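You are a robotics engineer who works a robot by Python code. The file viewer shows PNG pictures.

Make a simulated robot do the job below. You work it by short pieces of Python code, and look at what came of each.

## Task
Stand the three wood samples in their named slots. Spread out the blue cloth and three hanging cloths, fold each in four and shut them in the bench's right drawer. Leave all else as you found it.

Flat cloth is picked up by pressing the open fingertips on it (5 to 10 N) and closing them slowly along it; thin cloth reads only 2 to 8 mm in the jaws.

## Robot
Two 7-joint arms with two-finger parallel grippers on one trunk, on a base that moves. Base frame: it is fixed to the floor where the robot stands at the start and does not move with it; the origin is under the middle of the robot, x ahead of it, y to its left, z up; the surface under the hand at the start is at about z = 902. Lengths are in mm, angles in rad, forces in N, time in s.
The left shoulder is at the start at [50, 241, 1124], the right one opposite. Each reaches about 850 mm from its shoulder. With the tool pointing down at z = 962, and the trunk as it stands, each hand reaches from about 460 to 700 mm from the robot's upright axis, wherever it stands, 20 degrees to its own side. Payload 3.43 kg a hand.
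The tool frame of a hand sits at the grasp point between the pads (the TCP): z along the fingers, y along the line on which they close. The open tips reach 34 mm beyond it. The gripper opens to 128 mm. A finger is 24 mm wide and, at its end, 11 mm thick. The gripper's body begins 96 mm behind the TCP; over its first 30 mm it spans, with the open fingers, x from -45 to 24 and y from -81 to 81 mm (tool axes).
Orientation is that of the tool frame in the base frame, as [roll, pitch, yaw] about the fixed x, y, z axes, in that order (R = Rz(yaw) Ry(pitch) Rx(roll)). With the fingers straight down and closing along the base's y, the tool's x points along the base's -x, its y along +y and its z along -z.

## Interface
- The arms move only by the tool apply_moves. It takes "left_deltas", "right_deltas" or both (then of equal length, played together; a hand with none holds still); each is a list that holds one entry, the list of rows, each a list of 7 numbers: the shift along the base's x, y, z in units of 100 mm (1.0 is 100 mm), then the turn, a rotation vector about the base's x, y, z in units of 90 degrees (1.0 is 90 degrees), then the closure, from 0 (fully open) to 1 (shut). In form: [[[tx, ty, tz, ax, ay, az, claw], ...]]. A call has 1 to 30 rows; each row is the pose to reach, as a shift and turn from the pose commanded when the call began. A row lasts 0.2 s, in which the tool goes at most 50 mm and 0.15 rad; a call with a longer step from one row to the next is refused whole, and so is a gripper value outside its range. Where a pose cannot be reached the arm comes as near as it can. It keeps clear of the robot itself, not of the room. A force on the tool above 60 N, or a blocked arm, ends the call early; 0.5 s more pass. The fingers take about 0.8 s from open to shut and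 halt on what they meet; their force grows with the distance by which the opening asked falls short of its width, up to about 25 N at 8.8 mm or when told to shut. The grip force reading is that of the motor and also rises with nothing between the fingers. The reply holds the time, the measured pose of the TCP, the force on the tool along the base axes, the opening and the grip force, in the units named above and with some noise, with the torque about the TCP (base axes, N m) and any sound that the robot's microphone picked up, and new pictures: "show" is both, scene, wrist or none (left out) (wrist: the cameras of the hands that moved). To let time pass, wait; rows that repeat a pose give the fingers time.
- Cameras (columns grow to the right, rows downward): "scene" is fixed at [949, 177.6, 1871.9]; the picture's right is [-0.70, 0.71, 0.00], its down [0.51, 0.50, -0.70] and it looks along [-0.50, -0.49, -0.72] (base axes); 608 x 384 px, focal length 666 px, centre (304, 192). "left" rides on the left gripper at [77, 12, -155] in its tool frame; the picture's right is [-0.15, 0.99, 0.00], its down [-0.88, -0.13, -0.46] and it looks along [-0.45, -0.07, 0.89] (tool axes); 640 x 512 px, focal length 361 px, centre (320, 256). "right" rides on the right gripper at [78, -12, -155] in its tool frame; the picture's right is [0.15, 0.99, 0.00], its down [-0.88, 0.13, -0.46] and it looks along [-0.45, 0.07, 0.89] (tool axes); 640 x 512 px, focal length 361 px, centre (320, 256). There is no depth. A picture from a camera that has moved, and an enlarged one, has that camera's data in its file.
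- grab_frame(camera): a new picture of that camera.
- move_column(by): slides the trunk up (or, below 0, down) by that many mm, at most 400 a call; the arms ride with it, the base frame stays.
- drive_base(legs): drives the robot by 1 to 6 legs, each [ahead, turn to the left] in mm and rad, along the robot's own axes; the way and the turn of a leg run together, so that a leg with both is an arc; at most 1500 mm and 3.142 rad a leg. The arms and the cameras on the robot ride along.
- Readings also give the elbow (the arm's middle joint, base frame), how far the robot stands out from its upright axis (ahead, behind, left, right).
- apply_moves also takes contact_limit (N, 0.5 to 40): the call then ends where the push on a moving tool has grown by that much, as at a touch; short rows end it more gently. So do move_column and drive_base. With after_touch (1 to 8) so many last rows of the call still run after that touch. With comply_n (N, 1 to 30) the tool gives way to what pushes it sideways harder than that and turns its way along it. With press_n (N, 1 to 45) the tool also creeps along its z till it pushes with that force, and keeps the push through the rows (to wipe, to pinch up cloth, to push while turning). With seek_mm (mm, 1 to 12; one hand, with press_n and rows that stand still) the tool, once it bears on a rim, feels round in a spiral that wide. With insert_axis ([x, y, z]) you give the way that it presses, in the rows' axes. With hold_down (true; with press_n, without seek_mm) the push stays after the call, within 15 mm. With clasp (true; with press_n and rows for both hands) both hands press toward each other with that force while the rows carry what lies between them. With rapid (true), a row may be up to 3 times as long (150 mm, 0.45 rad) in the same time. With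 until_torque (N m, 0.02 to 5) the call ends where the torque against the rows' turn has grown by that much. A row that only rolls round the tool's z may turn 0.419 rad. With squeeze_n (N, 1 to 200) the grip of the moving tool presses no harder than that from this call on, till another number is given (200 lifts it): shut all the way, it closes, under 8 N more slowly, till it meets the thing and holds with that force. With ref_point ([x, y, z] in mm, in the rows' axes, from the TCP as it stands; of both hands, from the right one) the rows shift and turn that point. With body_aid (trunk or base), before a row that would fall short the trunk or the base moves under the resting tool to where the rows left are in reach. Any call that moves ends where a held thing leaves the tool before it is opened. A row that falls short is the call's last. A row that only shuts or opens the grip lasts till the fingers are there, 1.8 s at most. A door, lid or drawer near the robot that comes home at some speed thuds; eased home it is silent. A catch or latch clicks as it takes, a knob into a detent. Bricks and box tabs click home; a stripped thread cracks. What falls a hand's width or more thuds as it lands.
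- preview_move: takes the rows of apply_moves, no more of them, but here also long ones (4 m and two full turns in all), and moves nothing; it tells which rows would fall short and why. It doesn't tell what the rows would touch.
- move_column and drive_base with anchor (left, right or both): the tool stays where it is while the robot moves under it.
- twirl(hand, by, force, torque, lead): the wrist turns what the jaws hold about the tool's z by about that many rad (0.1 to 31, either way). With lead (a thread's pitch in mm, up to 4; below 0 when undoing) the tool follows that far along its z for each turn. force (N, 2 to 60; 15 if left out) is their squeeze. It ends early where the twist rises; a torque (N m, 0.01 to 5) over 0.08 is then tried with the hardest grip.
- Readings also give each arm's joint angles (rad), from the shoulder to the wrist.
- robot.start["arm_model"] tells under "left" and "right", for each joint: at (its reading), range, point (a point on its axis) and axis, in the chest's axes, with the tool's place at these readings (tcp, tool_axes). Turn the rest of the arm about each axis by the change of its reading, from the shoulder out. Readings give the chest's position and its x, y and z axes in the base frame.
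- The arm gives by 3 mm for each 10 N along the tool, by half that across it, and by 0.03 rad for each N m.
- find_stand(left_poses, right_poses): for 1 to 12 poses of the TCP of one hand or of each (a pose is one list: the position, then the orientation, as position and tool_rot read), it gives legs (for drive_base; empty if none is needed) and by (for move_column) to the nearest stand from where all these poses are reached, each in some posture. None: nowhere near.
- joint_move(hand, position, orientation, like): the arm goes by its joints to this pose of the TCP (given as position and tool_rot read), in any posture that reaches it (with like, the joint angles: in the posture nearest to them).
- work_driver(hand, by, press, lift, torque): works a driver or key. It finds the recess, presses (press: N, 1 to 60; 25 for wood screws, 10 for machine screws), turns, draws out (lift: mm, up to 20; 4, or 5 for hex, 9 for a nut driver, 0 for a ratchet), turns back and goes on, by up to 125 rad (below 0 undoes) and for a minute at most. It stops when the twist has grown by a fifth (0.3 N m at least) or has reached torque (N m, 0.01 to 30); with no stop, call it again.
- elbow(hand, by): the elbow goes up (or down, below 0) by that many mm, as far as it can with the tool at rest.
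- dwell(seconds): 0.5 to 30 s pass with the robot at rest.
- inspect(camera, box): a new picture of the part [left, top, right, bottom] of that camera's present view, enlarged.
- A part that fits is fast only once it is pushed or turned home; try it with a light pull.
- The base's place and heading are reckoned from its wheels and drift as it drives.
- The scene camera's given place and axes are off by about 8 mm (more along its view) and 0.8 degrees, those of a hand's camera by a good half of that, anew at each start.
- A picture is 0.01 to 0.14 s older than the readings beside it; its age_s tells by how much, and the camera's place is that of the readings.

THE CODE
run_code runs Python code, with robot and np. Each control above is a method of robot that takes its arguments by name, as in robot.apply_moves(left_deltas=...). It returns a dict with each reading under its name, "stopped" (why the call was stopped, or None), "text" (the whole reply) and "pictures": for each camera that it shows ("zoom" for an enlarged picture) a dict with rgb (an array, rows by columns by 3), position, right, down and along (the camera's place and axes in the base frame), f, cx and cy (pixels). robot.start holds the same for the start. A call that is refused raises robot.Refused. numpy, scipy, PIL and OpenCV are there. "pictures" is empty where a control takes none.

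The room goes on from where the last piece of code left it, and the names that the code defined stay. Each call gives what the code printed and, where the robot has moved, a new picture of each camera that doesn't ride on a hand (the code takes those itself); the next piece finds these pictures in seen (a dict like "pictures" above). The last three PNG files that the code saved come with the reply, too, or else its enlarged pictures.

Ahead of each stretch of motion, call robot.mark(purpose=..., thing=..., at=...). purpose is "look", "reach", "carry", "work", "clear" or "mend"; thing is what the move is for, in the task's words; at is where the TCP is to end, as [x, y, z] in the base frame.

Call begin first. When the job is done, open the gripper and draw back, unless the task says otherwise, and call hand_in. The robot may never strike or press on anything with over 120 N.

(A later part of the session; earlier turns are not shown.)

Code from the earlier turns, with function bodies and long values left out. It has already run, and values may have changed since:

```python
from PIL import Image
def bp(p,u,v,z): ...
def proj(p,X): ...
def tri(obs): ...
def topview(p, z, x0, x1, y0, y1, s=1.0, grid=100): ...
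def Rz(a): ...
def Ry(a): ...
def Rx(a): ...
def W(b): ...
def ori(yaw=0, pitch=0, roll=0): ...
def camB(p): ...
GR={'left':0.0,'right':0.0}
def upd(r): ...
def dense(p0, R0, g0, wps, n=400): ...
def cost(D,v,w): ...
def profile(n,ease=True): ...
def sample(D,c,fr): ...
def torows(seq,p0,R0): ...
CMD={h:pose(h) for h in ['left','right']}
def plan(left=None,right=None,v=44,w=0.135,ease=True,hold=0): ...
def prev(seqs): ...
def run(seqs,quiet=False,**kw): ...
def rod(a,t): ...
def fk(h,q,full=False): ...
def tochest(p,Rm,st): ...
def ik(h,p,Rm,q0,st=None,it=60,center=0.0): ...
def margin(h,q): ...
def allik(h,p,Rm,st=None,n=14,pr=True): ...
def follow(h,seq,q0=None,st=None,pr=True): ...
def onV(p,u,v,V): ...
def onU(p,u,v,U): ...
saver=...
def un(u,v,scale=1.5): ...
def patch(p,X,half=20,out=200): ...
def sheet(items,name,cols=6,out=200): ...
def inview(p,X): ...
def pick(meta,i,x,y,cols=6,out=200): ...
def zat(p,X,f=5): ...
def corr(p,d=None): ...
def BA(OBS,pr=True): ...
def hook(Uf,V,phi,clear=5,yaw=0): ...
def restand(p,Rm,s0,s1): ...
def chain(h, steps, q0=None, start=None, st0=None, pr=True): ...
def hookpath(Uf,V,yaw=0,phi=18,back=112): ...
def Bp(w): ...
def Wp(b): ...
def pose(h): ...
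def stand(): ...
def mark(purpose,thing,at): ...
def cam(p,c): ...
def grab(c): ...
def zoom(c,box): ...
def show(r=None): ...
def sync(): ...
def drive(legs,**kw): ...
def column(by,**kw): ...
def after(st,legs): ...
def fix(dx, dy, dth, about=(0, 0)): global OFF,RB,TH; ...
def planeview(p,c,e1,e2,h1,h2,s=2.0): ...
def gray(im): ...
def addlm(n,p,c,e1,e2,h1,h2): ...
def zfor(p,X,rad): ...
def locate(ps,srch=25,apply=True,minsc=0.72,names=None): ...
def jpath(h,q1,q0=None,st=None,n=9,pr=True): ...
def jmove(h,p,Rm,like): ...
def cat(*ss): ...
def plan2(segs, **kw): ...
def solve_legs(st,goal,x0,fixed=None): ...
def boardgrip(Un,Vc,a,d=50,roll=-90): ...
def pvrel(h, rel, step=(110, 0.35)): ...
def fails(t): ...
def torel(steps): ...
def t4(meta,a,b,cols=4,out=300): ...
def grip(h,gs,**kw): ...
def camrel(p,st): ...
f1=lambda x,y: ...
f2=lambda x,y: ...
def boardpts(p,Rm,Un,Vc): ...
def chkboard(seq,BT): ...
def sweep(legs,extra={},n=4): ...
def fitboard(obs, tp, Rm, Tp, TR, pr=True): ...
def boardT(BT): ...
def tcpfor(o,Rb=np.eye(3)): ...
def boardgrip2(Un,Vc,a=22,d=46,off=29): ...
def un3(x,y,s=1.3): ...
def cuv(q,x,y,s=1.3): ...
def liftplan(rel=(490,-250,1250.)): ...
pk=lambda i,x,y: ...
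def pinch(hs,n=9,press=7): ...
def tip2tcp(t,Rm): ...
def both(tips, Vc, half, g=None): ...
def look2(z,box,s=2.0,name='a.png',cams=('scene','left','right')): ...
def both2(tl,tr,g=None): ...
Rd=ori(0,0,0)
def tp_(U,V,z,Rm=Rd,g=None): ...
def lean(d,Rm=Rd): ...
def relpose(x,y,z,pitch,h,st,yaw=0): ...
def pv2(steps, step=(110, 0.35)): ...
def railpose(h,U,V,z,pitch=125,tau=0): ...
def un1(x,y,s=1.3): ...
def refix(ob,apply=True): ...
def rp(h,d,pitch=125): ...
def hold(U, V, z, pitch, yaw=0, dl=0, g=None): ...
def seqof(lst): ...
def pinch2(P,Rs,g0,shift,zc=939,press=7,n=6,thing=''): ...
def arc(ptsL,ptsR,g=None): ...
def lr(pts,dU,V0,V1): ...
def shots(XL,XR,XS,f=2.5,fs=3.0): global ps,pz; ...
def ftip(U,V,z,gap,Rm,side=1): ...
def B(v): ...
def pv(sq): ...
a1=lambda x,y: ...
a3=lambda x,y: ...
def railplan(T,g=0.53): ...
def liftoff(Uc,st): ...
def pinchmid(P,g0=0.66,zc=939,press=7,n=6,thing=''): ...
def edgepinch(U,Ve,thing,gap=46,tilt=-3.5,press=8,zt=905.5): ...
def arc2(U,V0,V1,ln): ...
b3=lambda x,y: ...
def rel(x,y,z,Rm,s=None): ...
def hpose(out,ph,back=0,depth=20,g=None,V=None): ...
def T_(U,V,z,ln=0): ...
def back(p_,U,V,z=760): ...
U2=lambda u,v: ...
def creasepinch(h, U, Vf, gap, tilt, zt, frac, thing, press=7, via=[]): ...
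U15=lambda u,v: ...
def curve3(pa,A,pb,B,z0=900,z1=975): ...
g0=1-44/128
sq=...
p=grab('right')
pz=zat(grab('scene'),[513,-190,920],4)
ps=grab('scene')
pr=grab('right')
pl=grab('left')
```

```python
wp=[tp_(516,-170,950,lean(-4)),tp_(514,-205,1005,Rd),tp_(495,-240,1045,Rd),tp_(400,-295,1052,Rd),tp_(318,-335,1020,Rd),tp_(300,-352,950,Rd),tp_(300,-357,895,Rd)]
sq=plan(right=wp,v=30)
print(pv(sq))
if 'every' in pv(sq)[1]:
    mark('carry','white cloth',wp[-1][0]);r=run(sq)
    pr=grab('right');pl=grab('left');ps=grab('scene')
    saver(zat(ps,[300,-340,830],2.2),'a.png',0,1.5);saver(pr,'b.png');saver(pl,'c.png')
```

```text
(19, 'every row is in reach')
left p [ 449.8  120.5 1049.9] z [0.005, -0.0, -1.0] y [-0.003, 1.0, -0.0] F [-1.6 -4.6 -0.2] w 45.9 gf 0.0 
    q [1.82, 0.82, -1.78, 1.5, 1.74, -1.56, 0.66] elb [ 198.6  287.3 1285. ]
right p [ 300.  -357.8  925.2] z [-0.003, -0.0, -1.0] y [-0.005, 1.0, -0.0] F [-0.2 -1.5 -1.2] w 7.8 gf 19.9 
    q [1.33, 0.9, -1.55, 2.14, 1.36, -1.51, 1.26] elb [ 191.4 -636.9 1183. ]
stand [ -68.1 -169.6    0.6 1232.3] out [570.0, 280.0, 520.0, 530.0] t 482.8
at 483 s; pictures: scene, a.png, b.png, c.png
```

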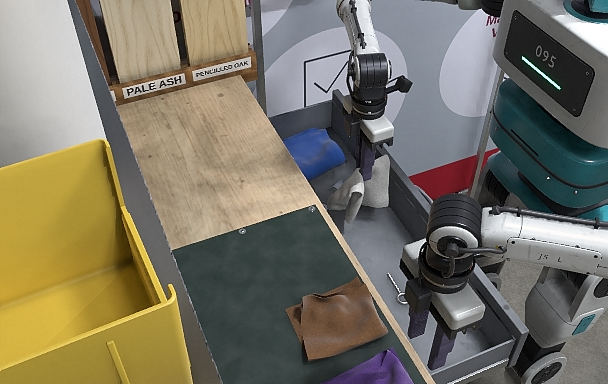

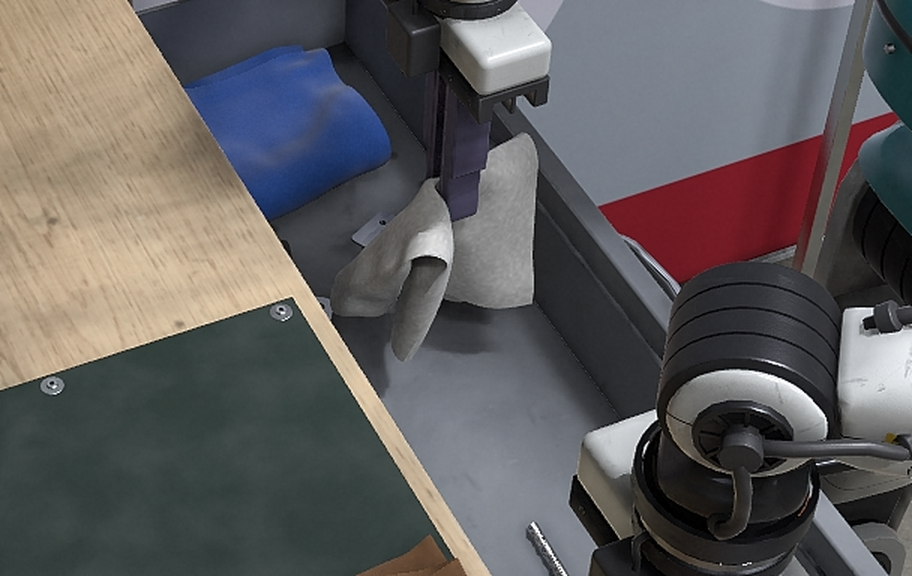

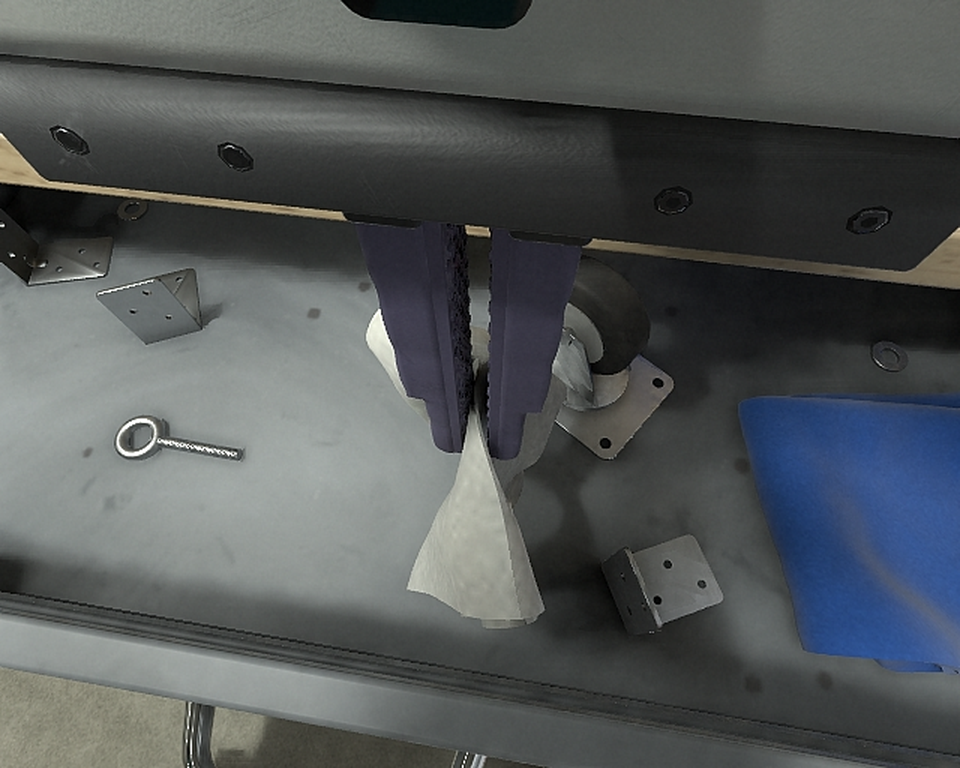

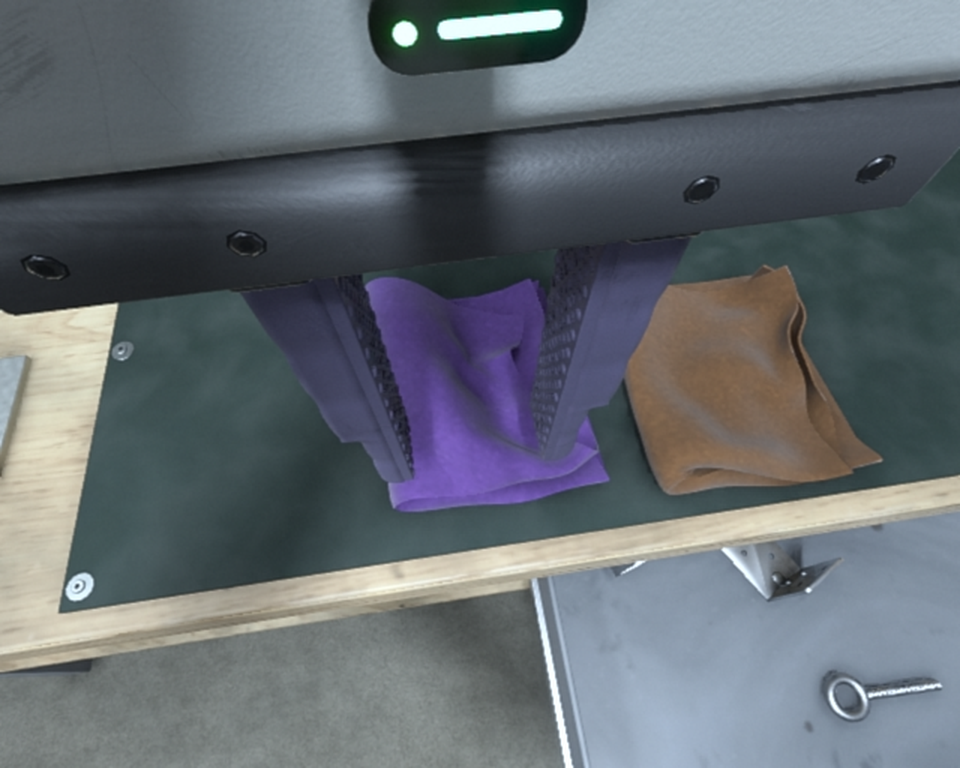

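```python
zs=zat(ps,[310,-360,840],4.0);zr=zat(pr,[300,-358,850],2.2)
saver(zs,'a.png',0,1.8);saver(zr,'b.png',2,1.6)
for X in [(300,-358,891),(225,-358,900),(225,-358,790),(375,-358,790),(375,-320,790),(375,-400,790),(375,-358,900),(375,-358,745.5)]:
    print(X,np.round(proj(zs,X)*1.8),np.round((np.array([639.5,511.5])-proj(zr,X))*1.6))
print(zs['rgb'].shape,zr['rgb'].shape)
```

```text
(300, -358, 891) [593. 225.] [510. 327.]
(225, -358, 900) [819. 132.] [425. 829.]
(225, -358, 790) [789. 389.] [456. 845.]
(375, -358, 790) [357. 532.] [551. 211.]
(375, -320, 790) [410. 618.] [408. 192.]
(375, -400, 790) [299. 442.] [713. 233.]
(375, -358, 900) [364. 276.] [570. -68.]
(375, -358, 745.5) [354. 629.] [547. 282.]
(384, 608, 3) (512, 640, 3)
at 483 s; pictures: a.png, b.png
```

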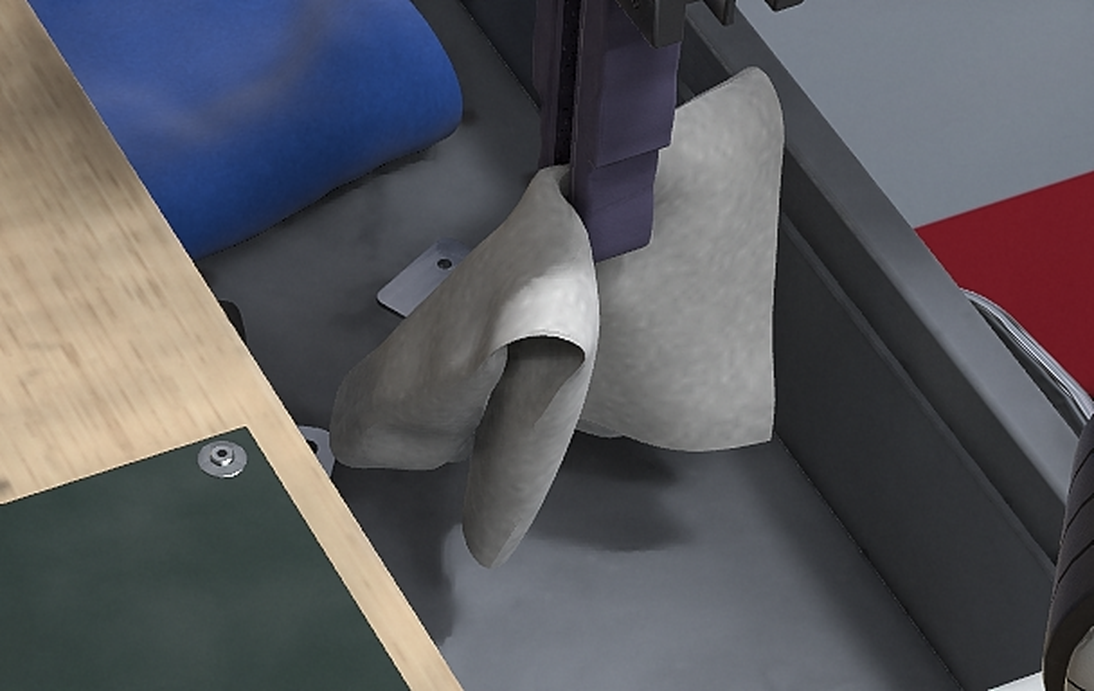

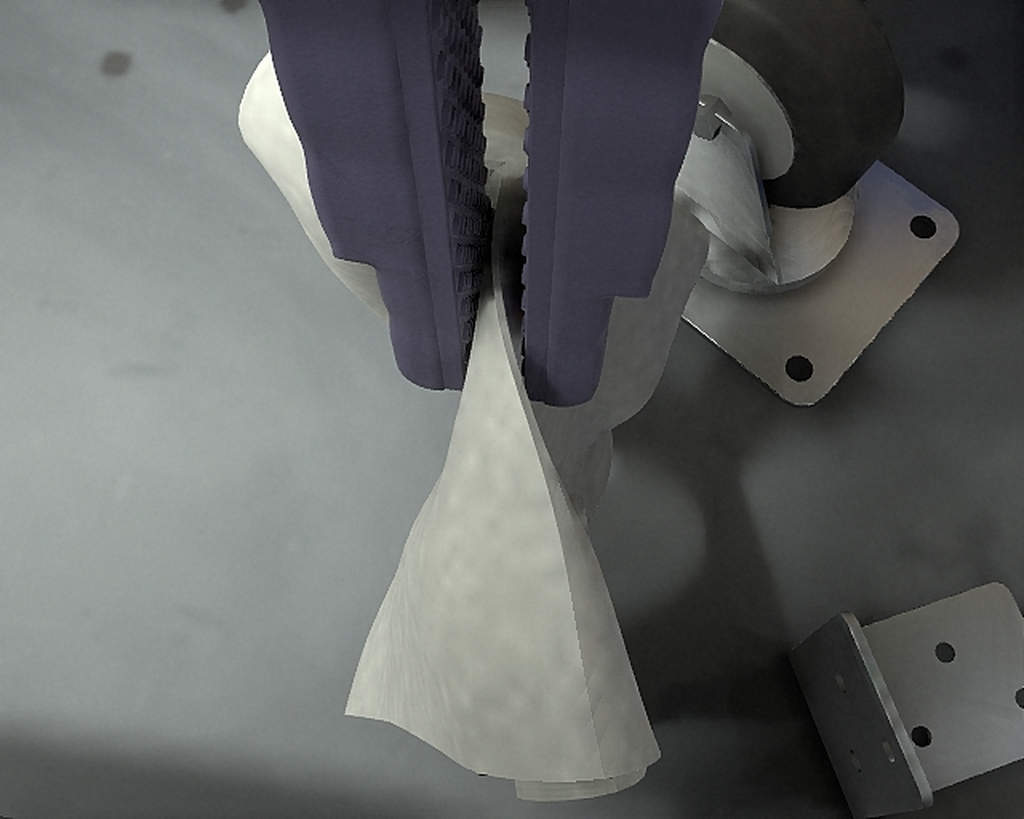

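```python
print(tri([(zs,488/1.8,567/1.8),(zr,*U2(245,95))]))
print(tri([(zs,772/1.8,440/1.8),(zr,*U2(345,713))]))
print(tri([(zs,335/1.8,450/1.8),(zr,*U2(700,215))]))
print(tri([(zs,755/1.8,70/1.8),(zr,*U2(590,780))]))
for V in [-310,-320,-330,-345,-360]: print(V,onV(zs,488/1.8,567/1.8,V),onV(zs,772/1.8,440/1.8,V),onV(zs,590/1.8,432/1.8,V))
```

```text
(array([ 367. , -287.9,  841.6]), [array([-0.2, -0.1]), array([ 0.2, -0.2])])
(array([ 246.1, -331.6,  801.2]), [array([0.4, 0. ]), array([-0.4,  0.5])])
(array([ 371.6, -391.7,  797.1]), [array([-7.8, -5.4]), array([10.8, -7.7])])
(array([ 234.6, -378.9,  910.9]), [array([2.9, 0.6]), array([-5.4,  6.1])])
-310 [ 354.9 -310.   813.7] [ 260.5 -310.   828.1] [ 323.6 -310.   858.5]
-320 [ 349.4 -320.   801.2] [ 253.9 -320.   815.7] [ 317.8 -320.   846.4]
-330 [ 344.  -330.   788.6] [ 247.4 -330.   803.3] [ 311.9 -330.   834.4]
-345 [ 335.8 -345.   769.7] [ 237.5 -345.   784.7] [ 303.2 -345.   816.3]
-360 [ 327.6 -360.   750.8] [ 227.6 -360.   766.1] [ 294.5 -360.   798.3]
at 483 s; pictures: none, as the robot has not moved
```

```python
wp=[tp_(300,-352,888,lean(-28)),tp_(300,-343,878,lean(-55))]
sq=plan(right=wp,v=30,w=0.12)
print(pv(sq))
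wp2=wp+[tp_(300,-320,850,lean(-55)),tp_(300,-280,820,lean(-48)),tp_(300,-230,765,lean(-35))]
print(pv(plan(right=wp2,v=30,w=0.12)))
if 'every' in pv(sq)[1]:
    mark('carry','white cloth',wp[-1][0]);r=run(sq)
    pr=grab('right');ps=grab('scene')
    zs=zat(ps,[310,-350,840],3.5);zr=zat(pr,[300,-358,850],1.8)
    saver(zs,'a.png',0,1.8);saver(zr,'b.png',2,1.6)
```

```text
(10, 'every row is in reach')
(15, 'every row is in reach')
left p [ 449.7  120.3 1052.2] z [0.005, -0.0, -1.0] y [-0.003, 1.0, -0.0] F [-0.7 -2.1 -1.1] w 45.9 gf 0.0 
    q [1.82, 0.82, -1.77, 1.5, 1.74, -1.57, 0.66] elb [ 198.6  287.3 1285. ]
right p [ 300.  -316.   893.6] z [-0.005, -0.818, -0.575] y [-0.005, 0.575, -0.818] F [ 0.4 -1.2  0.9] w 7.1 gf 18.7 
    q [1.53, -0.08, -2.21, 1.51, 1.61, -1.89, 1.61] elb [ 292.2 -364.8 1207. ]
stand [ -68.1 -169.6    0.6 1232.3] out [570.0, 280.0, 520.0, 300.0] t 486.2
at 486 s; pictures: scene, a.png, b.png
```

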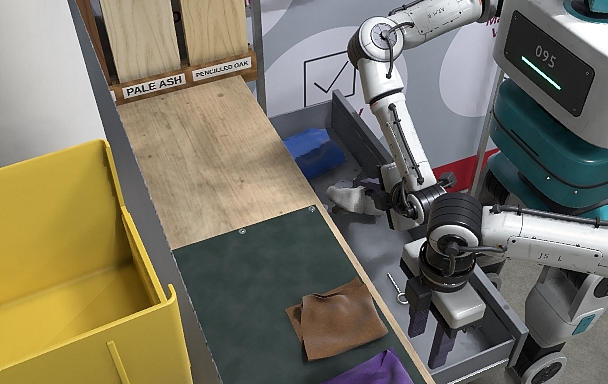

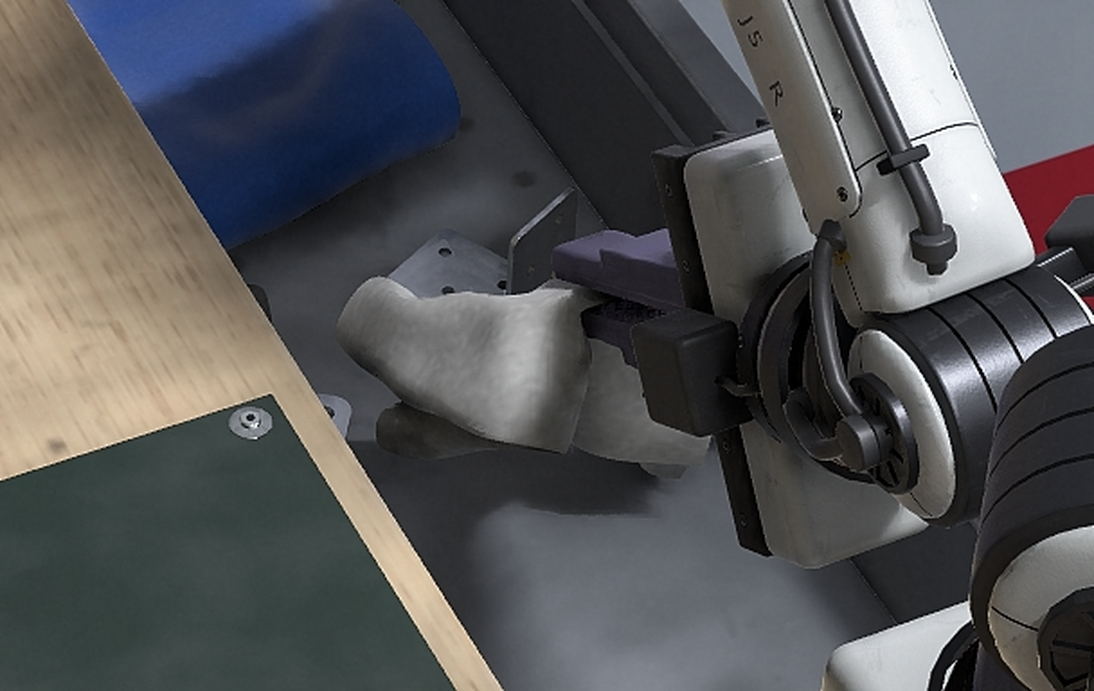

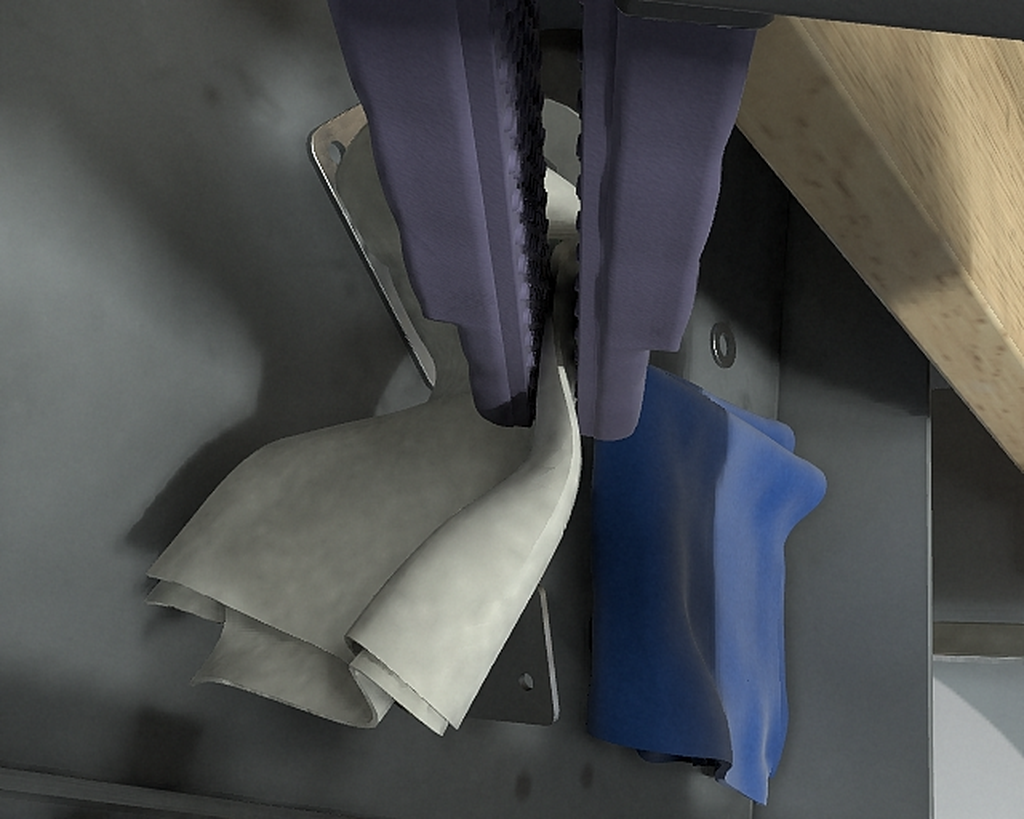

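```python
print(tri([(zs,385/1.8,440/1.8),(zr,*U2(340,170))]))
print(tri([(zs,680/1.8,476/1.8),(zr,*U2(146,600))]))
print(tri([(zs,705/1.8,465/1.8),(zr,*U2(146,575))]))
print(tri([(zs,600/1.8,455/1.8),(zr,*U2(270,445))]))
for U in [235,245,255,265,280]: print(U,onU(zr,*U2(146,600),U),onU(zr,*U2(146,575),U),onU(zr,*U2(192,683),U))
for U in [290,310,330]: print(U,onU(zr,*U2(270,445),U),onU(zr,*U2(430,398),U))
for U in [340,355,370]: print(U,onU(zr,*U2(340,170),U),onU(zs,385/1.8,440/1.8,U),onU(zs,360/1.8,300/1.8,U))
```

```text
(array([ 367. , -348.9,  801.1]), [array([ 8.7, 19.9]), array([-31.6,  -6.4])])
(array([ 254.1, -347.6,  752.6]), [array([-0.1, -0.1]), array([0.2, 0. ])])
(array([ 255.8, -329.8,  777.2]), [array([-0.3, -0.5]), array([1.1, 0. ])])
(array([ 291.3, -344.3,  785.5]), [array([-1.1, -2.5]), array([4.5, 0.7])])
235 [ 235.  -257.5  895.1] [ 235.  -247.5  909.7] [ 235.  -334.9  798.5]
245 [ 245.  -304.6  820.7] [ 245.  -287.1  846.3] [ 245.  -440.2  651.3]
255 [ 255.  -351.7  746.3] [ 255.  -326.7  782.8] [ 255.  -545.5  504.1]
265 [ 265.  -398.8  671.8] [ 265.  -366.3  719.3] [ 265.  -650.8  356.9]
280 [ 280.  -469.5  560.2] [ 280.  -425.7  624.1] [ 280.  -808.7  136.2]
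290 [ 290.  -342.6  790.9] [ 290.  -328.8  855.1]
310 [ 310.  -385.8  731.4] [ 310.  -368.   814.4]
330 [ 330.  -429.   671.9] [ 330.  -407.3  773.7]
340 [ 340.  -312.6  828.8] [ 340.  -415.9  742.3] [ 340.  -439.8  793.6]
355 [ 355.  -327.5  807.9] [ 355.  -385.9  778.1] [ 355.  -409.1  827.8]
370 [ 370.  -342.5  786.9] [ 370.  -355.9  813.8] [ 370.  -378.4  861.9]
at 486 s; pictures: none, as the robot has not moved
```

```python
wp=[tp_(300,-337,855,lean(-55)),tp_(300,-323,839,lean(-55)),tp_(300,-301,830,lean(-53)),tp_(300,-273,821,lean(-49)),tp_(300,-249,805,lean(-44)),tp_(300,-232,785,lean(-40)),tp_(300,-223,765,lean(-36))]
sq=plan(right=wp,v=18,w=0.1)
print(pv(sq))
if 'every' in pv(sq)[1]:
    mark('carry','white cloth',wp[-1][0]);r=run(sq)
    pr=grab('right');ps=grab('scene')
    zs=zat(ps,[310,-290,780],3.5);zr=zat(pr,[300,-260,760],1.4)
    saver(zs,'a.png',0,1.8);saver(zr,'b.png',2,1.6)
```

```text
(11, 'every row is in reach')
left p [ 449.5  120.3 1052.1] z [0.005, -0.0, -1.0] y [-0.003, 1.0, -0.0] F [-2.1 -3.1 -0.9] w 45.9 gf 0.0 
    q [1.82, 0.82, -1.77, 1.5, 1.74, -1.57, 0.66] elb [ 198.6  287.3 1285. ]
right p [ 300.1 -204.3  788.8] z [-0.005, -0.586, -0.81] y [-0.002, 0.81, -0.586] F [ 1.8 -1.   0.2] w 7.5 gf 19.4 
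    q [1.28, -0.23, -2.12, 1.17, 1.44, -1.66, 1.52] elb [ 266.8 -320.1 1136. ]
stand [ -68.1 -169.6    0.6 1232.3] out [570.0, 280.0, 520.0, 300.0] t 488.9
at 489 s; pictures: scene, a.png, b.png
```

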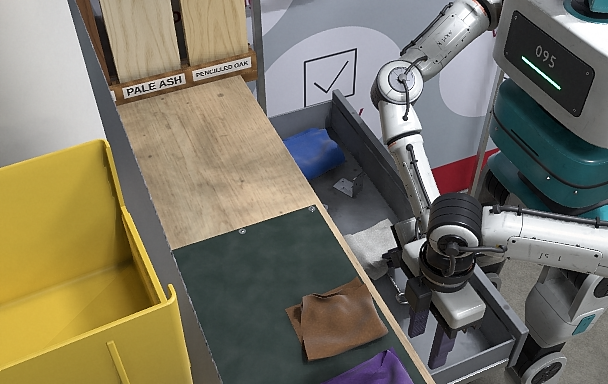

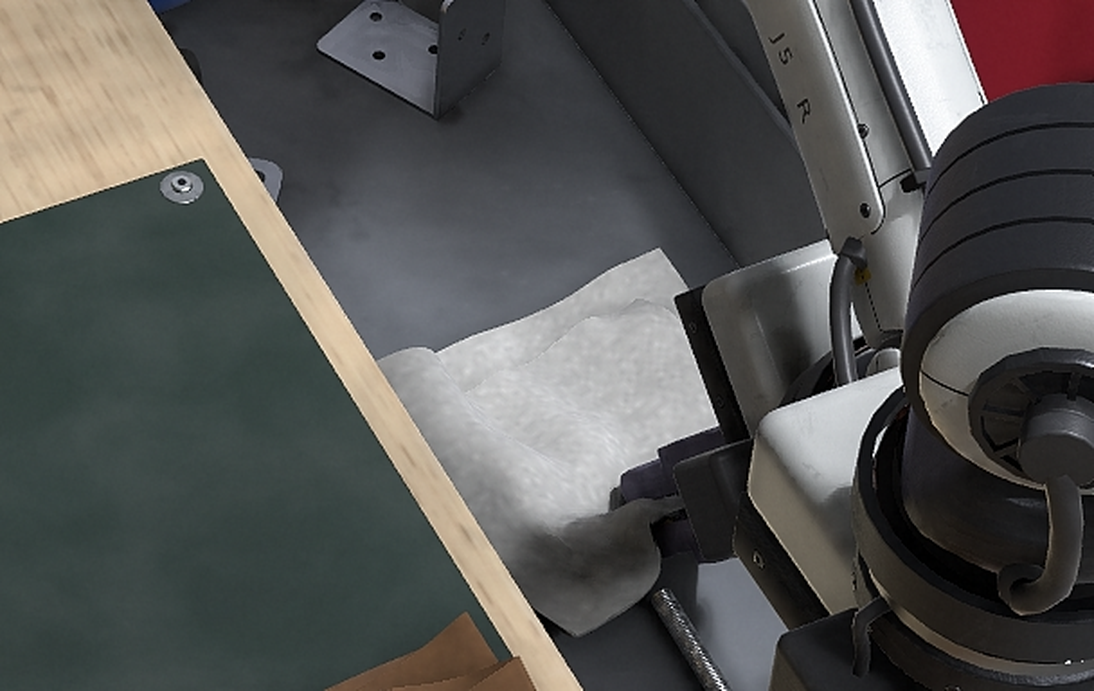

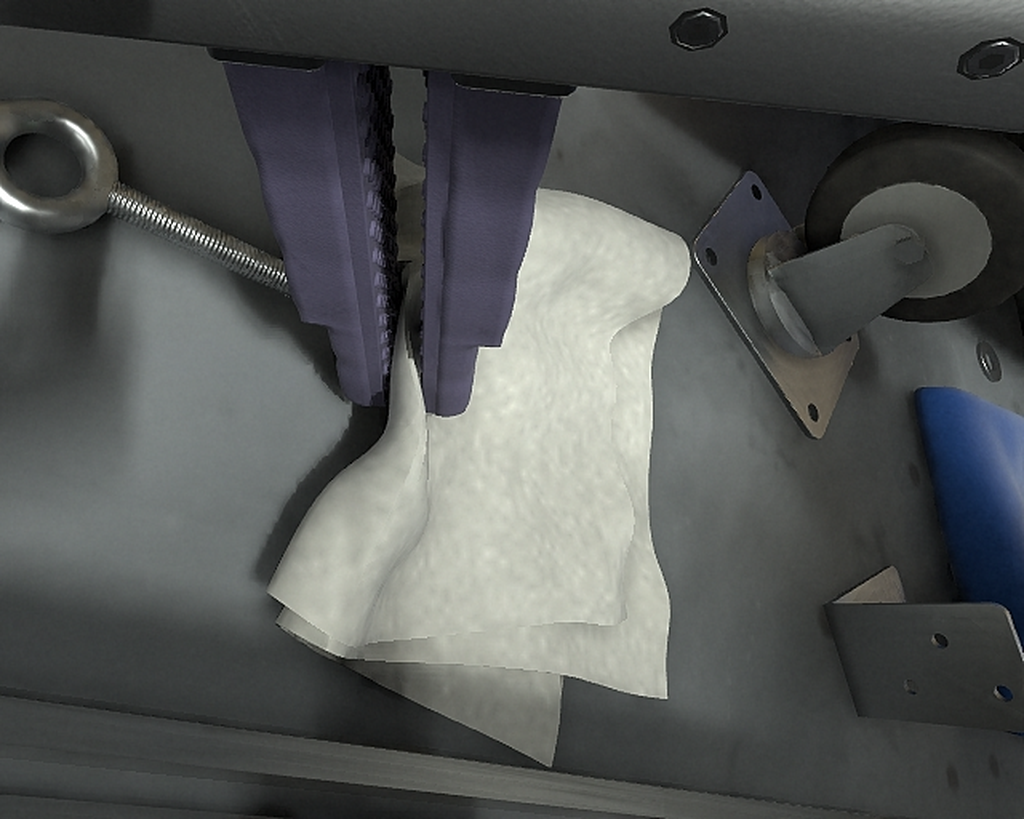

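```python
p0,R0=CMD['right'];g1=1-36/128
sh=-13*R0[:,1]
mark('clear','white cloth',tip2tcp([305,-215,900],lean(-5)))
s1={'right':[(p0+sh*k/3,R0,1+(g1-1)*min(1,(k+1)/3)) for k in range(0,4)]+[(p0+sh,R0,g1)]}
keep=dict(CMD),dict(GR);CMD['right']=(p0+sh,R0);GR['right']=g1
s2=plan(right=[(p0+sh-35*R0[:,2],R0,g1),tp_(300,-192,840,lean(-24),g1),tp_(305,-215,900,lean(-5),g1)],v=30)
CMD.update(keep[0]);GR.update(keep[1])
sq=cat(s1,s2);print(pv(sq))
r=run(sq)
pr=grab('right');ps=grab('scene')
zs=zat(ps,[310,-290,780],3.5)
saver(zs,'a.png',0,1.8);saver(pr,'b.png',2,1.6)
Image.fromarray(topview(pr,752,190,420,-420,-100,3,50)).save('c.png')
```

```text
(12, 'every row is in reach')
left p [ 449.6  120.6 1052.2] z [0.005, -0.0, -1.0] y [-0.003, 1.0, -0.0] F [-1.6 -2.8  0.6] w 45.9 gf 0.1 
    q [1.82, 0.82, -1.77, 1.5, 1.74, -1.57, 0.66] elb [ 198.6  287.3 1285. ]
right p [ 304.6 -212.5  930.5] z [-0.004, -0.082, -0.997] y [-0.003, 0.997, -0.082] F [-0.2 -0.6 -0.2] w 35.7 gf 0.0 
    q [1.55, 0.33, -1.77, 1.88, 1.49, -1.47, 1.57] elb [ 286.6 -487.7 1223. ]
stand [ -68.2 -169.5    0.6 1232.3] out [570.0, 280.0, 520.0, 380.0] t 492.3
at 492 s; pictures: scene, a.png, b.png, c.png
```

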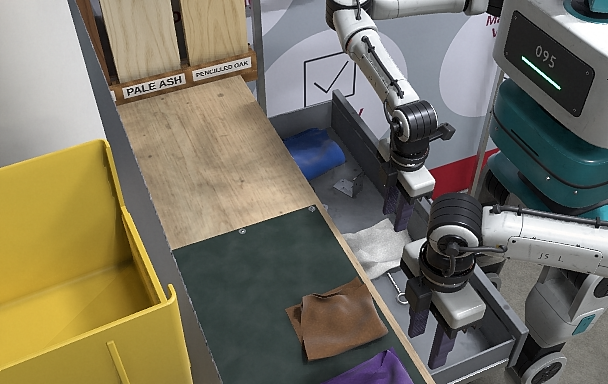

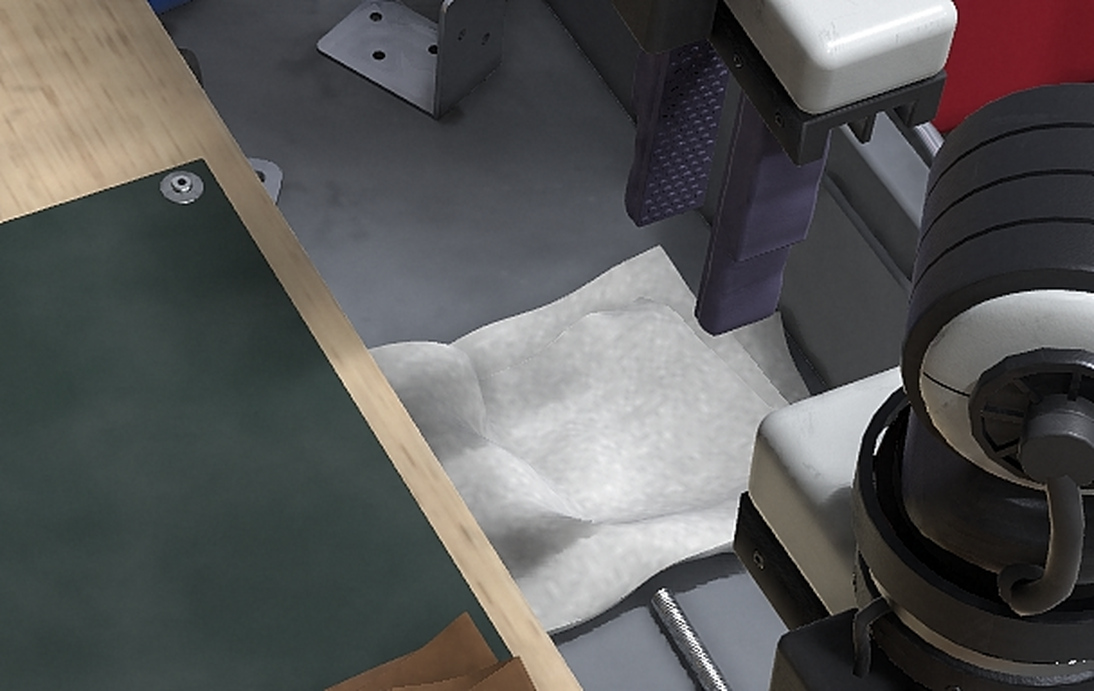

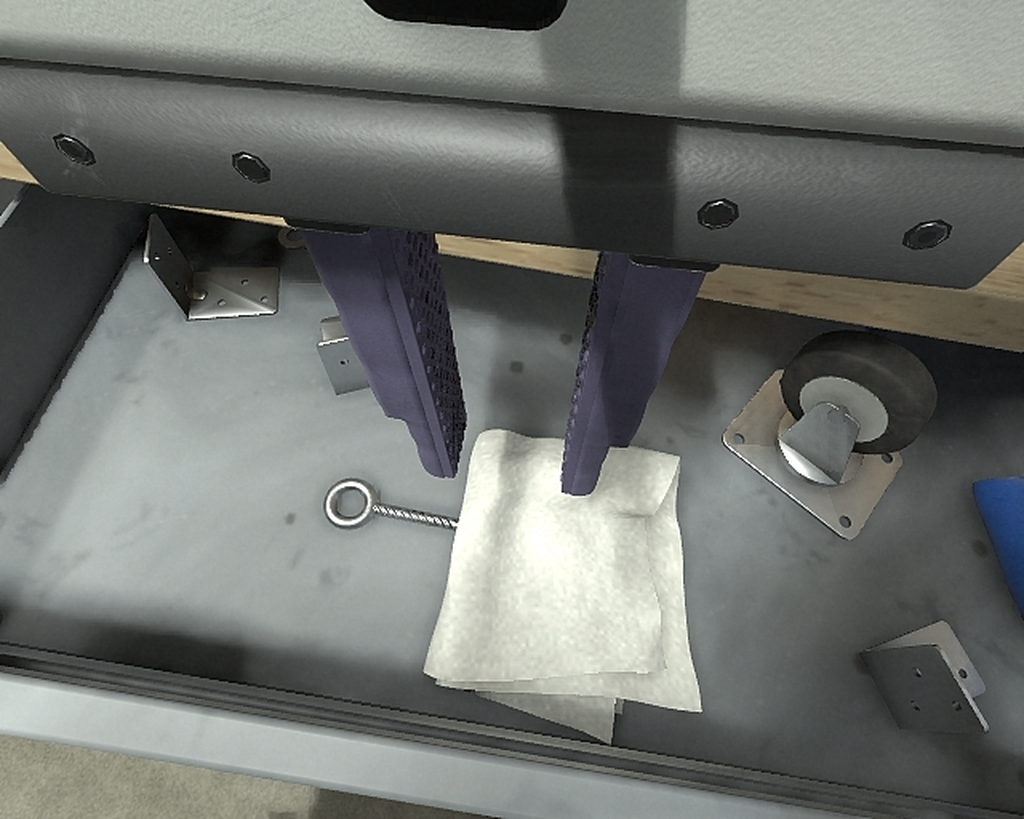

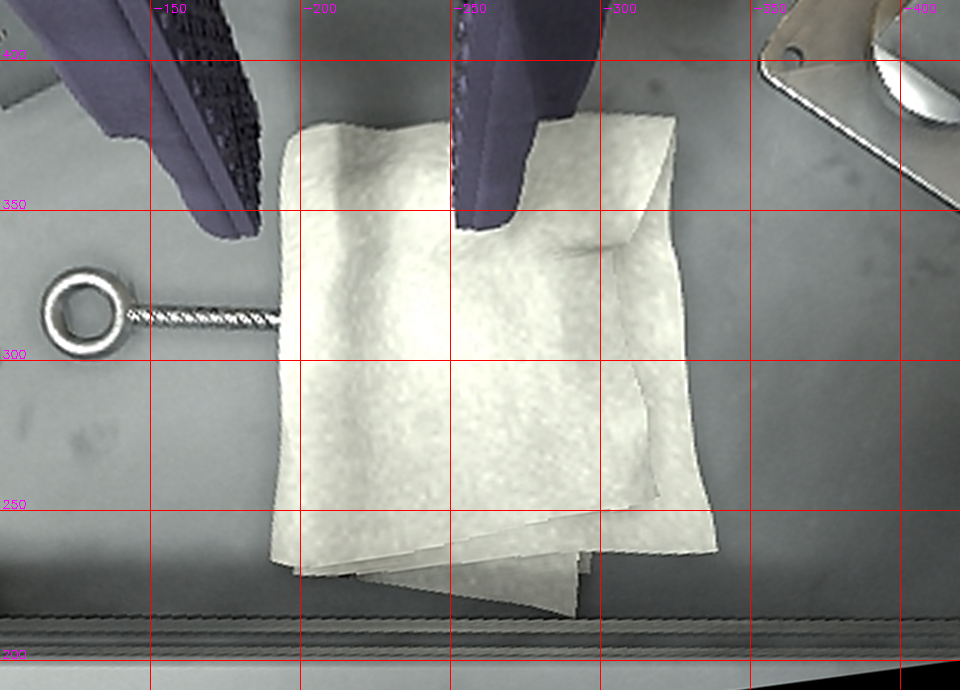

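```python
zr=zat(pr,[290,-285,750],2.6);zs=zat(ps,[300,-290,760],5)
Image.fromarray(topview(zr,750,200,400,-360,-180,5,25)).save('a.png')
saver(zs,'b.png',0,1.8)
```

```text
at 492 s; pictures: a.png, b.png
```

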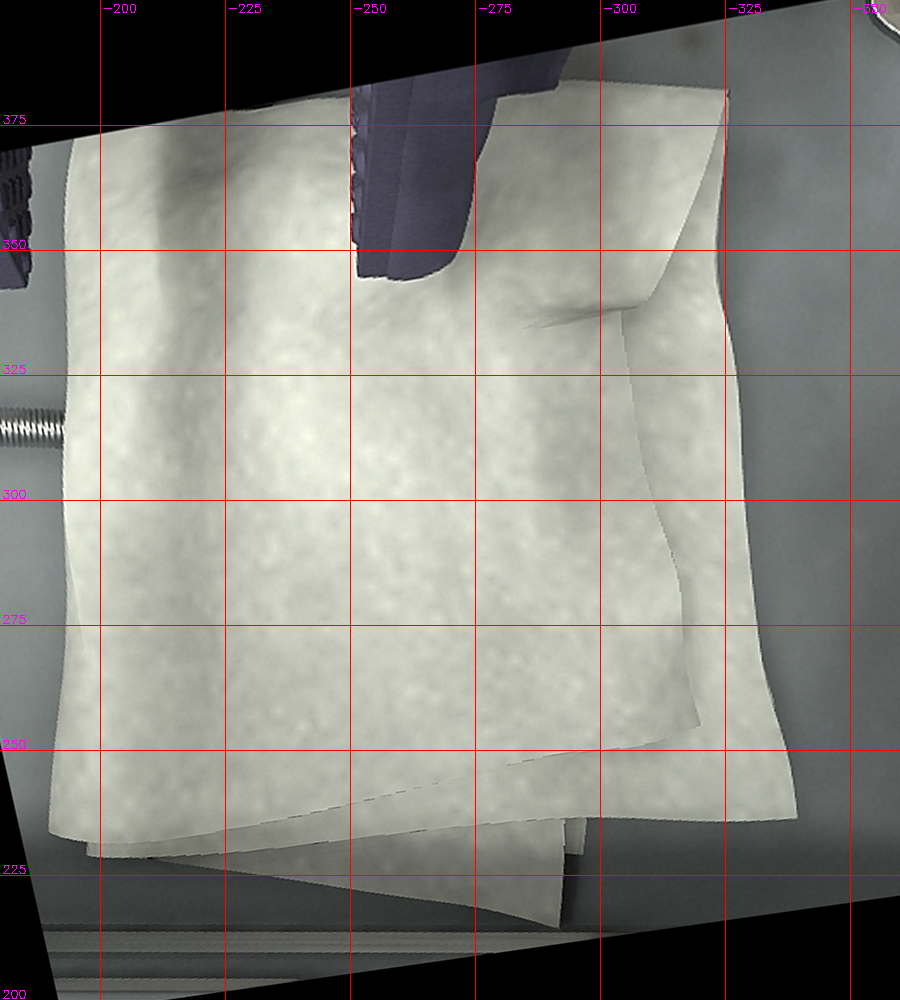

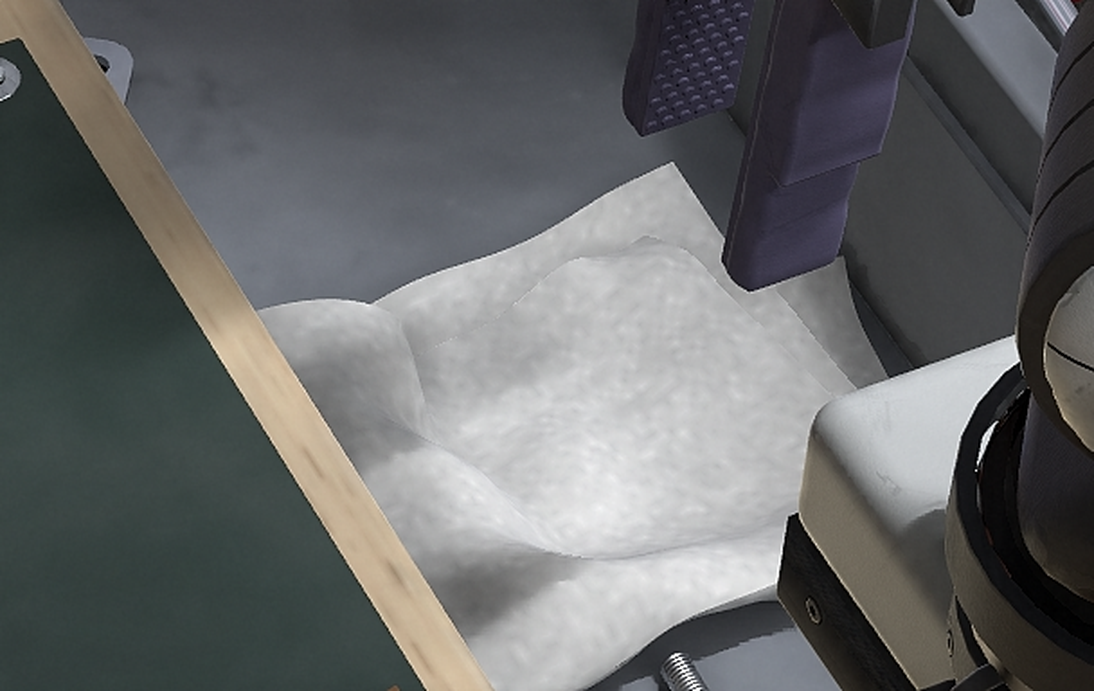

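```python
def hempinch(h,U,Vl,gap,tilt,zt,thing,press=6,via=[],purpose='mend'):
    # Vl: face of the left finger (stays), the right finger scoops
    Rl=lean(tilt);g0=1-gap/128;Vc_=Vl-gap/2
    mark(purpose,thing,tip2tcp([U,Vc_,zt],Rl))
    sq=plan(**{h:via+[tp_(U,Vc_,zt+45,Rl,g0),tp_(U,Vc_,zt+6,Rl,g0)]},v=32)
    res=pv(sq)
    if 'every' not in res[1]: print(res);return
    r=run(sq,quiet=True)
    if r['stopped']: show(r);return r
    shift=np.array([0,(gap-6)/2,0]);n=4
    return run({h:[(CMD[h][0],CMD[h][1],g0)]*4+[(CMD[h][0]+shift*k/n,CMD[h][1],g0+(1-g0)*k/n if k<n else 1.0) for k in range(1,n+1)]+[(CMD[h][0]+shift,CMD[h][1],1.0)]*2},press_n=press)
r=hempinch('right',277,-302,36,3.0,748,'white cloth',press=7,via=[tp_(288,-285,860,Rd,1-36/128)])
pr=grab('right');ps=grab('scene')
zs=zat(ps,[300,-290,760],4.5);zr=zat(pr,[277,-300,750],1.6)
saver(zs,'a.png',0,1.8);saver(zr,'b.png',2,1.6)
```

```text
left p [ 449.2  120.3 1052.5] z [0.005, -0.0, -1.0] y [-0.003, 1.0, -0.0] F [-0.6 -2.6 -1. ] w 45.9 gf 0.0 
    q [1.82, 0.82, -1.77, 1.5, 1.74, -1.57, 0.66] elb [ 198.6  287.3 1285. ]
right p [ 277.7 -307.9  784.5] z [-0.001, 0.053, -0.999] y [-0.01, 0.999, 0.053] F [ 0.7 -3.   7.3] w 2.7 gf 12.8 
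    q [1.28, 0.67, -1.97, 1.96, 1.11, -1.1, 1.44] elb [ 228.8 -585.3 1152. ]
stand [ -68.1 -169.6    0.6 1232.3] out [570.0, 280.0, 520.0, 490.0] t 496.3
at 496 s; pictures: scene, a.png, b.png
```

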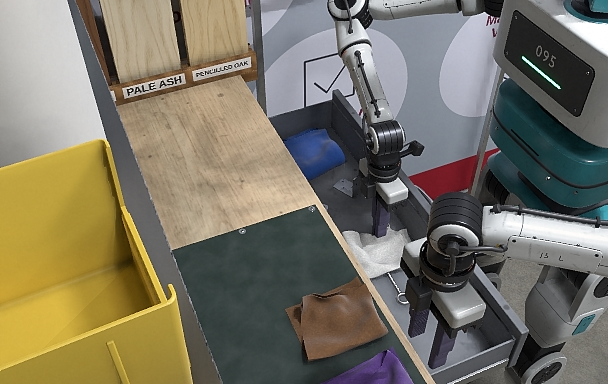

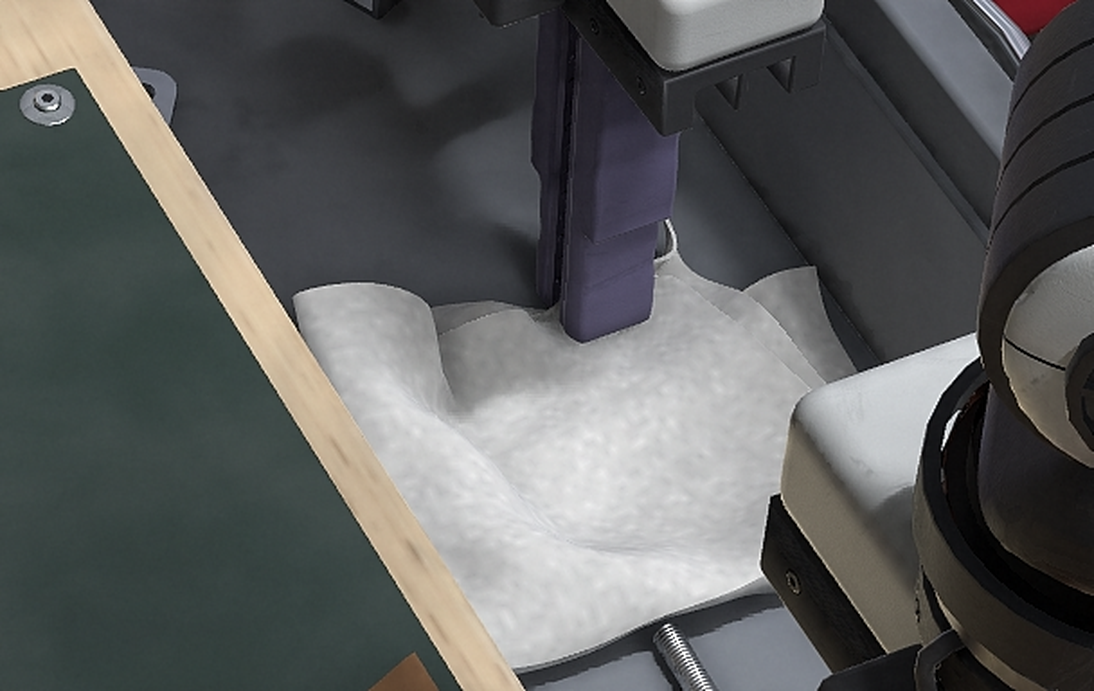

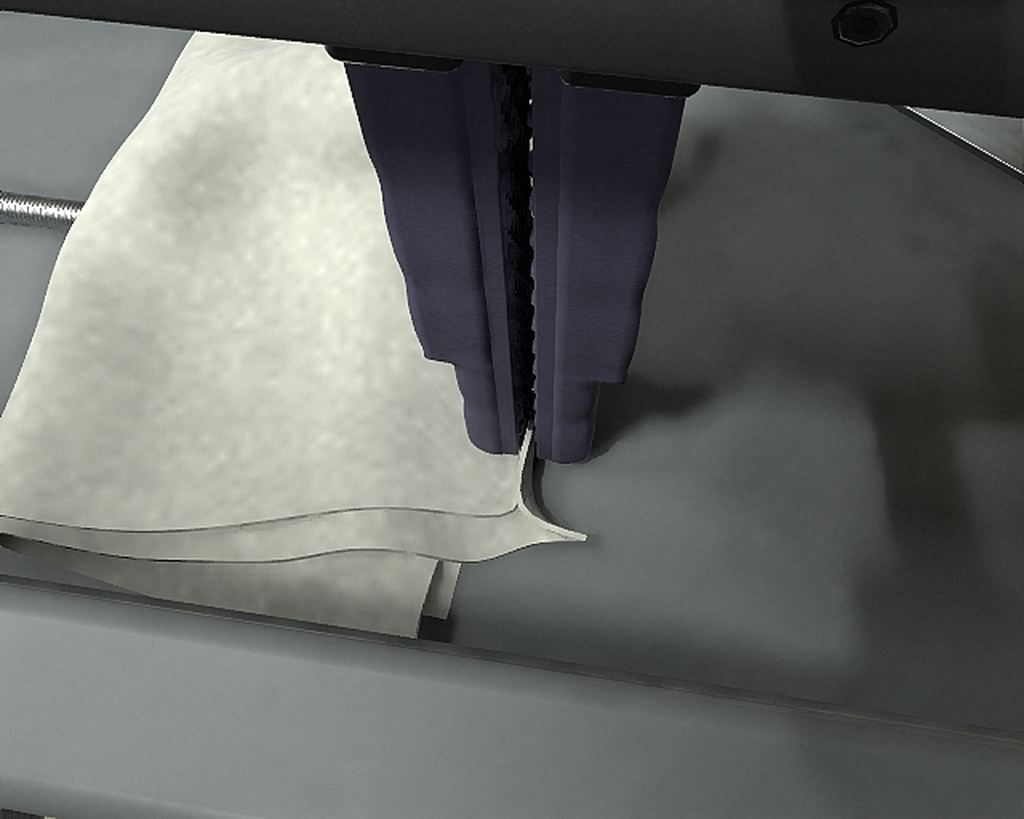

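```python
sync()
wp=[tp_(276,-299,775,lean(5)),tp_(271,-281,798,lean(12)),tp_(266,-262,800,lean(20))]
sq=plan(right=wp,v=18);print(pv(sq))
mark('mend','white cloth',wp[-1][0]);r=run(sq)
pr=grab('right');ps=grab('scene')
zs=zat(ps,[300,-270,770],4.5);zr=zat(pr,[277,-270,760],1.4)
saver(zs,'a.png',0,1.8);saver(zr,'b.png',2,1.6)
Image.fromarray(topview(zr,750,200,400,-360,-150,4.5,25)).save('c.png')
```

```text
(6, 'every row is in reach')
left p [ 449.6  120.4 1052.3] z [0.005, -0.0, -1.0] y [-0.003, 1.0, -0.0] F [-1.  -3.4  0.2] w 45.9 gf 0.1 
    q [1.83, 0.82, -1.77, 1.5, 1.74, -1.57, 0.66] elb [ 198.6  287.3 1285. ]
right p [ 264.8 -273.3  828.9] z [-0.005, 0.343, -0.939] y [0.006, 0.939, 0.343] F [ 0.8 -2.5 -0.7] w 2.4 gf 12.3 
    q [1.26, 0.84, -1.87, 2.1, 1.19, -0.89, 1.34] elb [ 195.8 -626.5 1159. ]
stand [ -68.1 -169.6    0.6 1232.3] out [570.0, 280.0, 520.0, 520.0] t 498.6
at 499 s; pictures: scene, a.png, b.png, c.png
```

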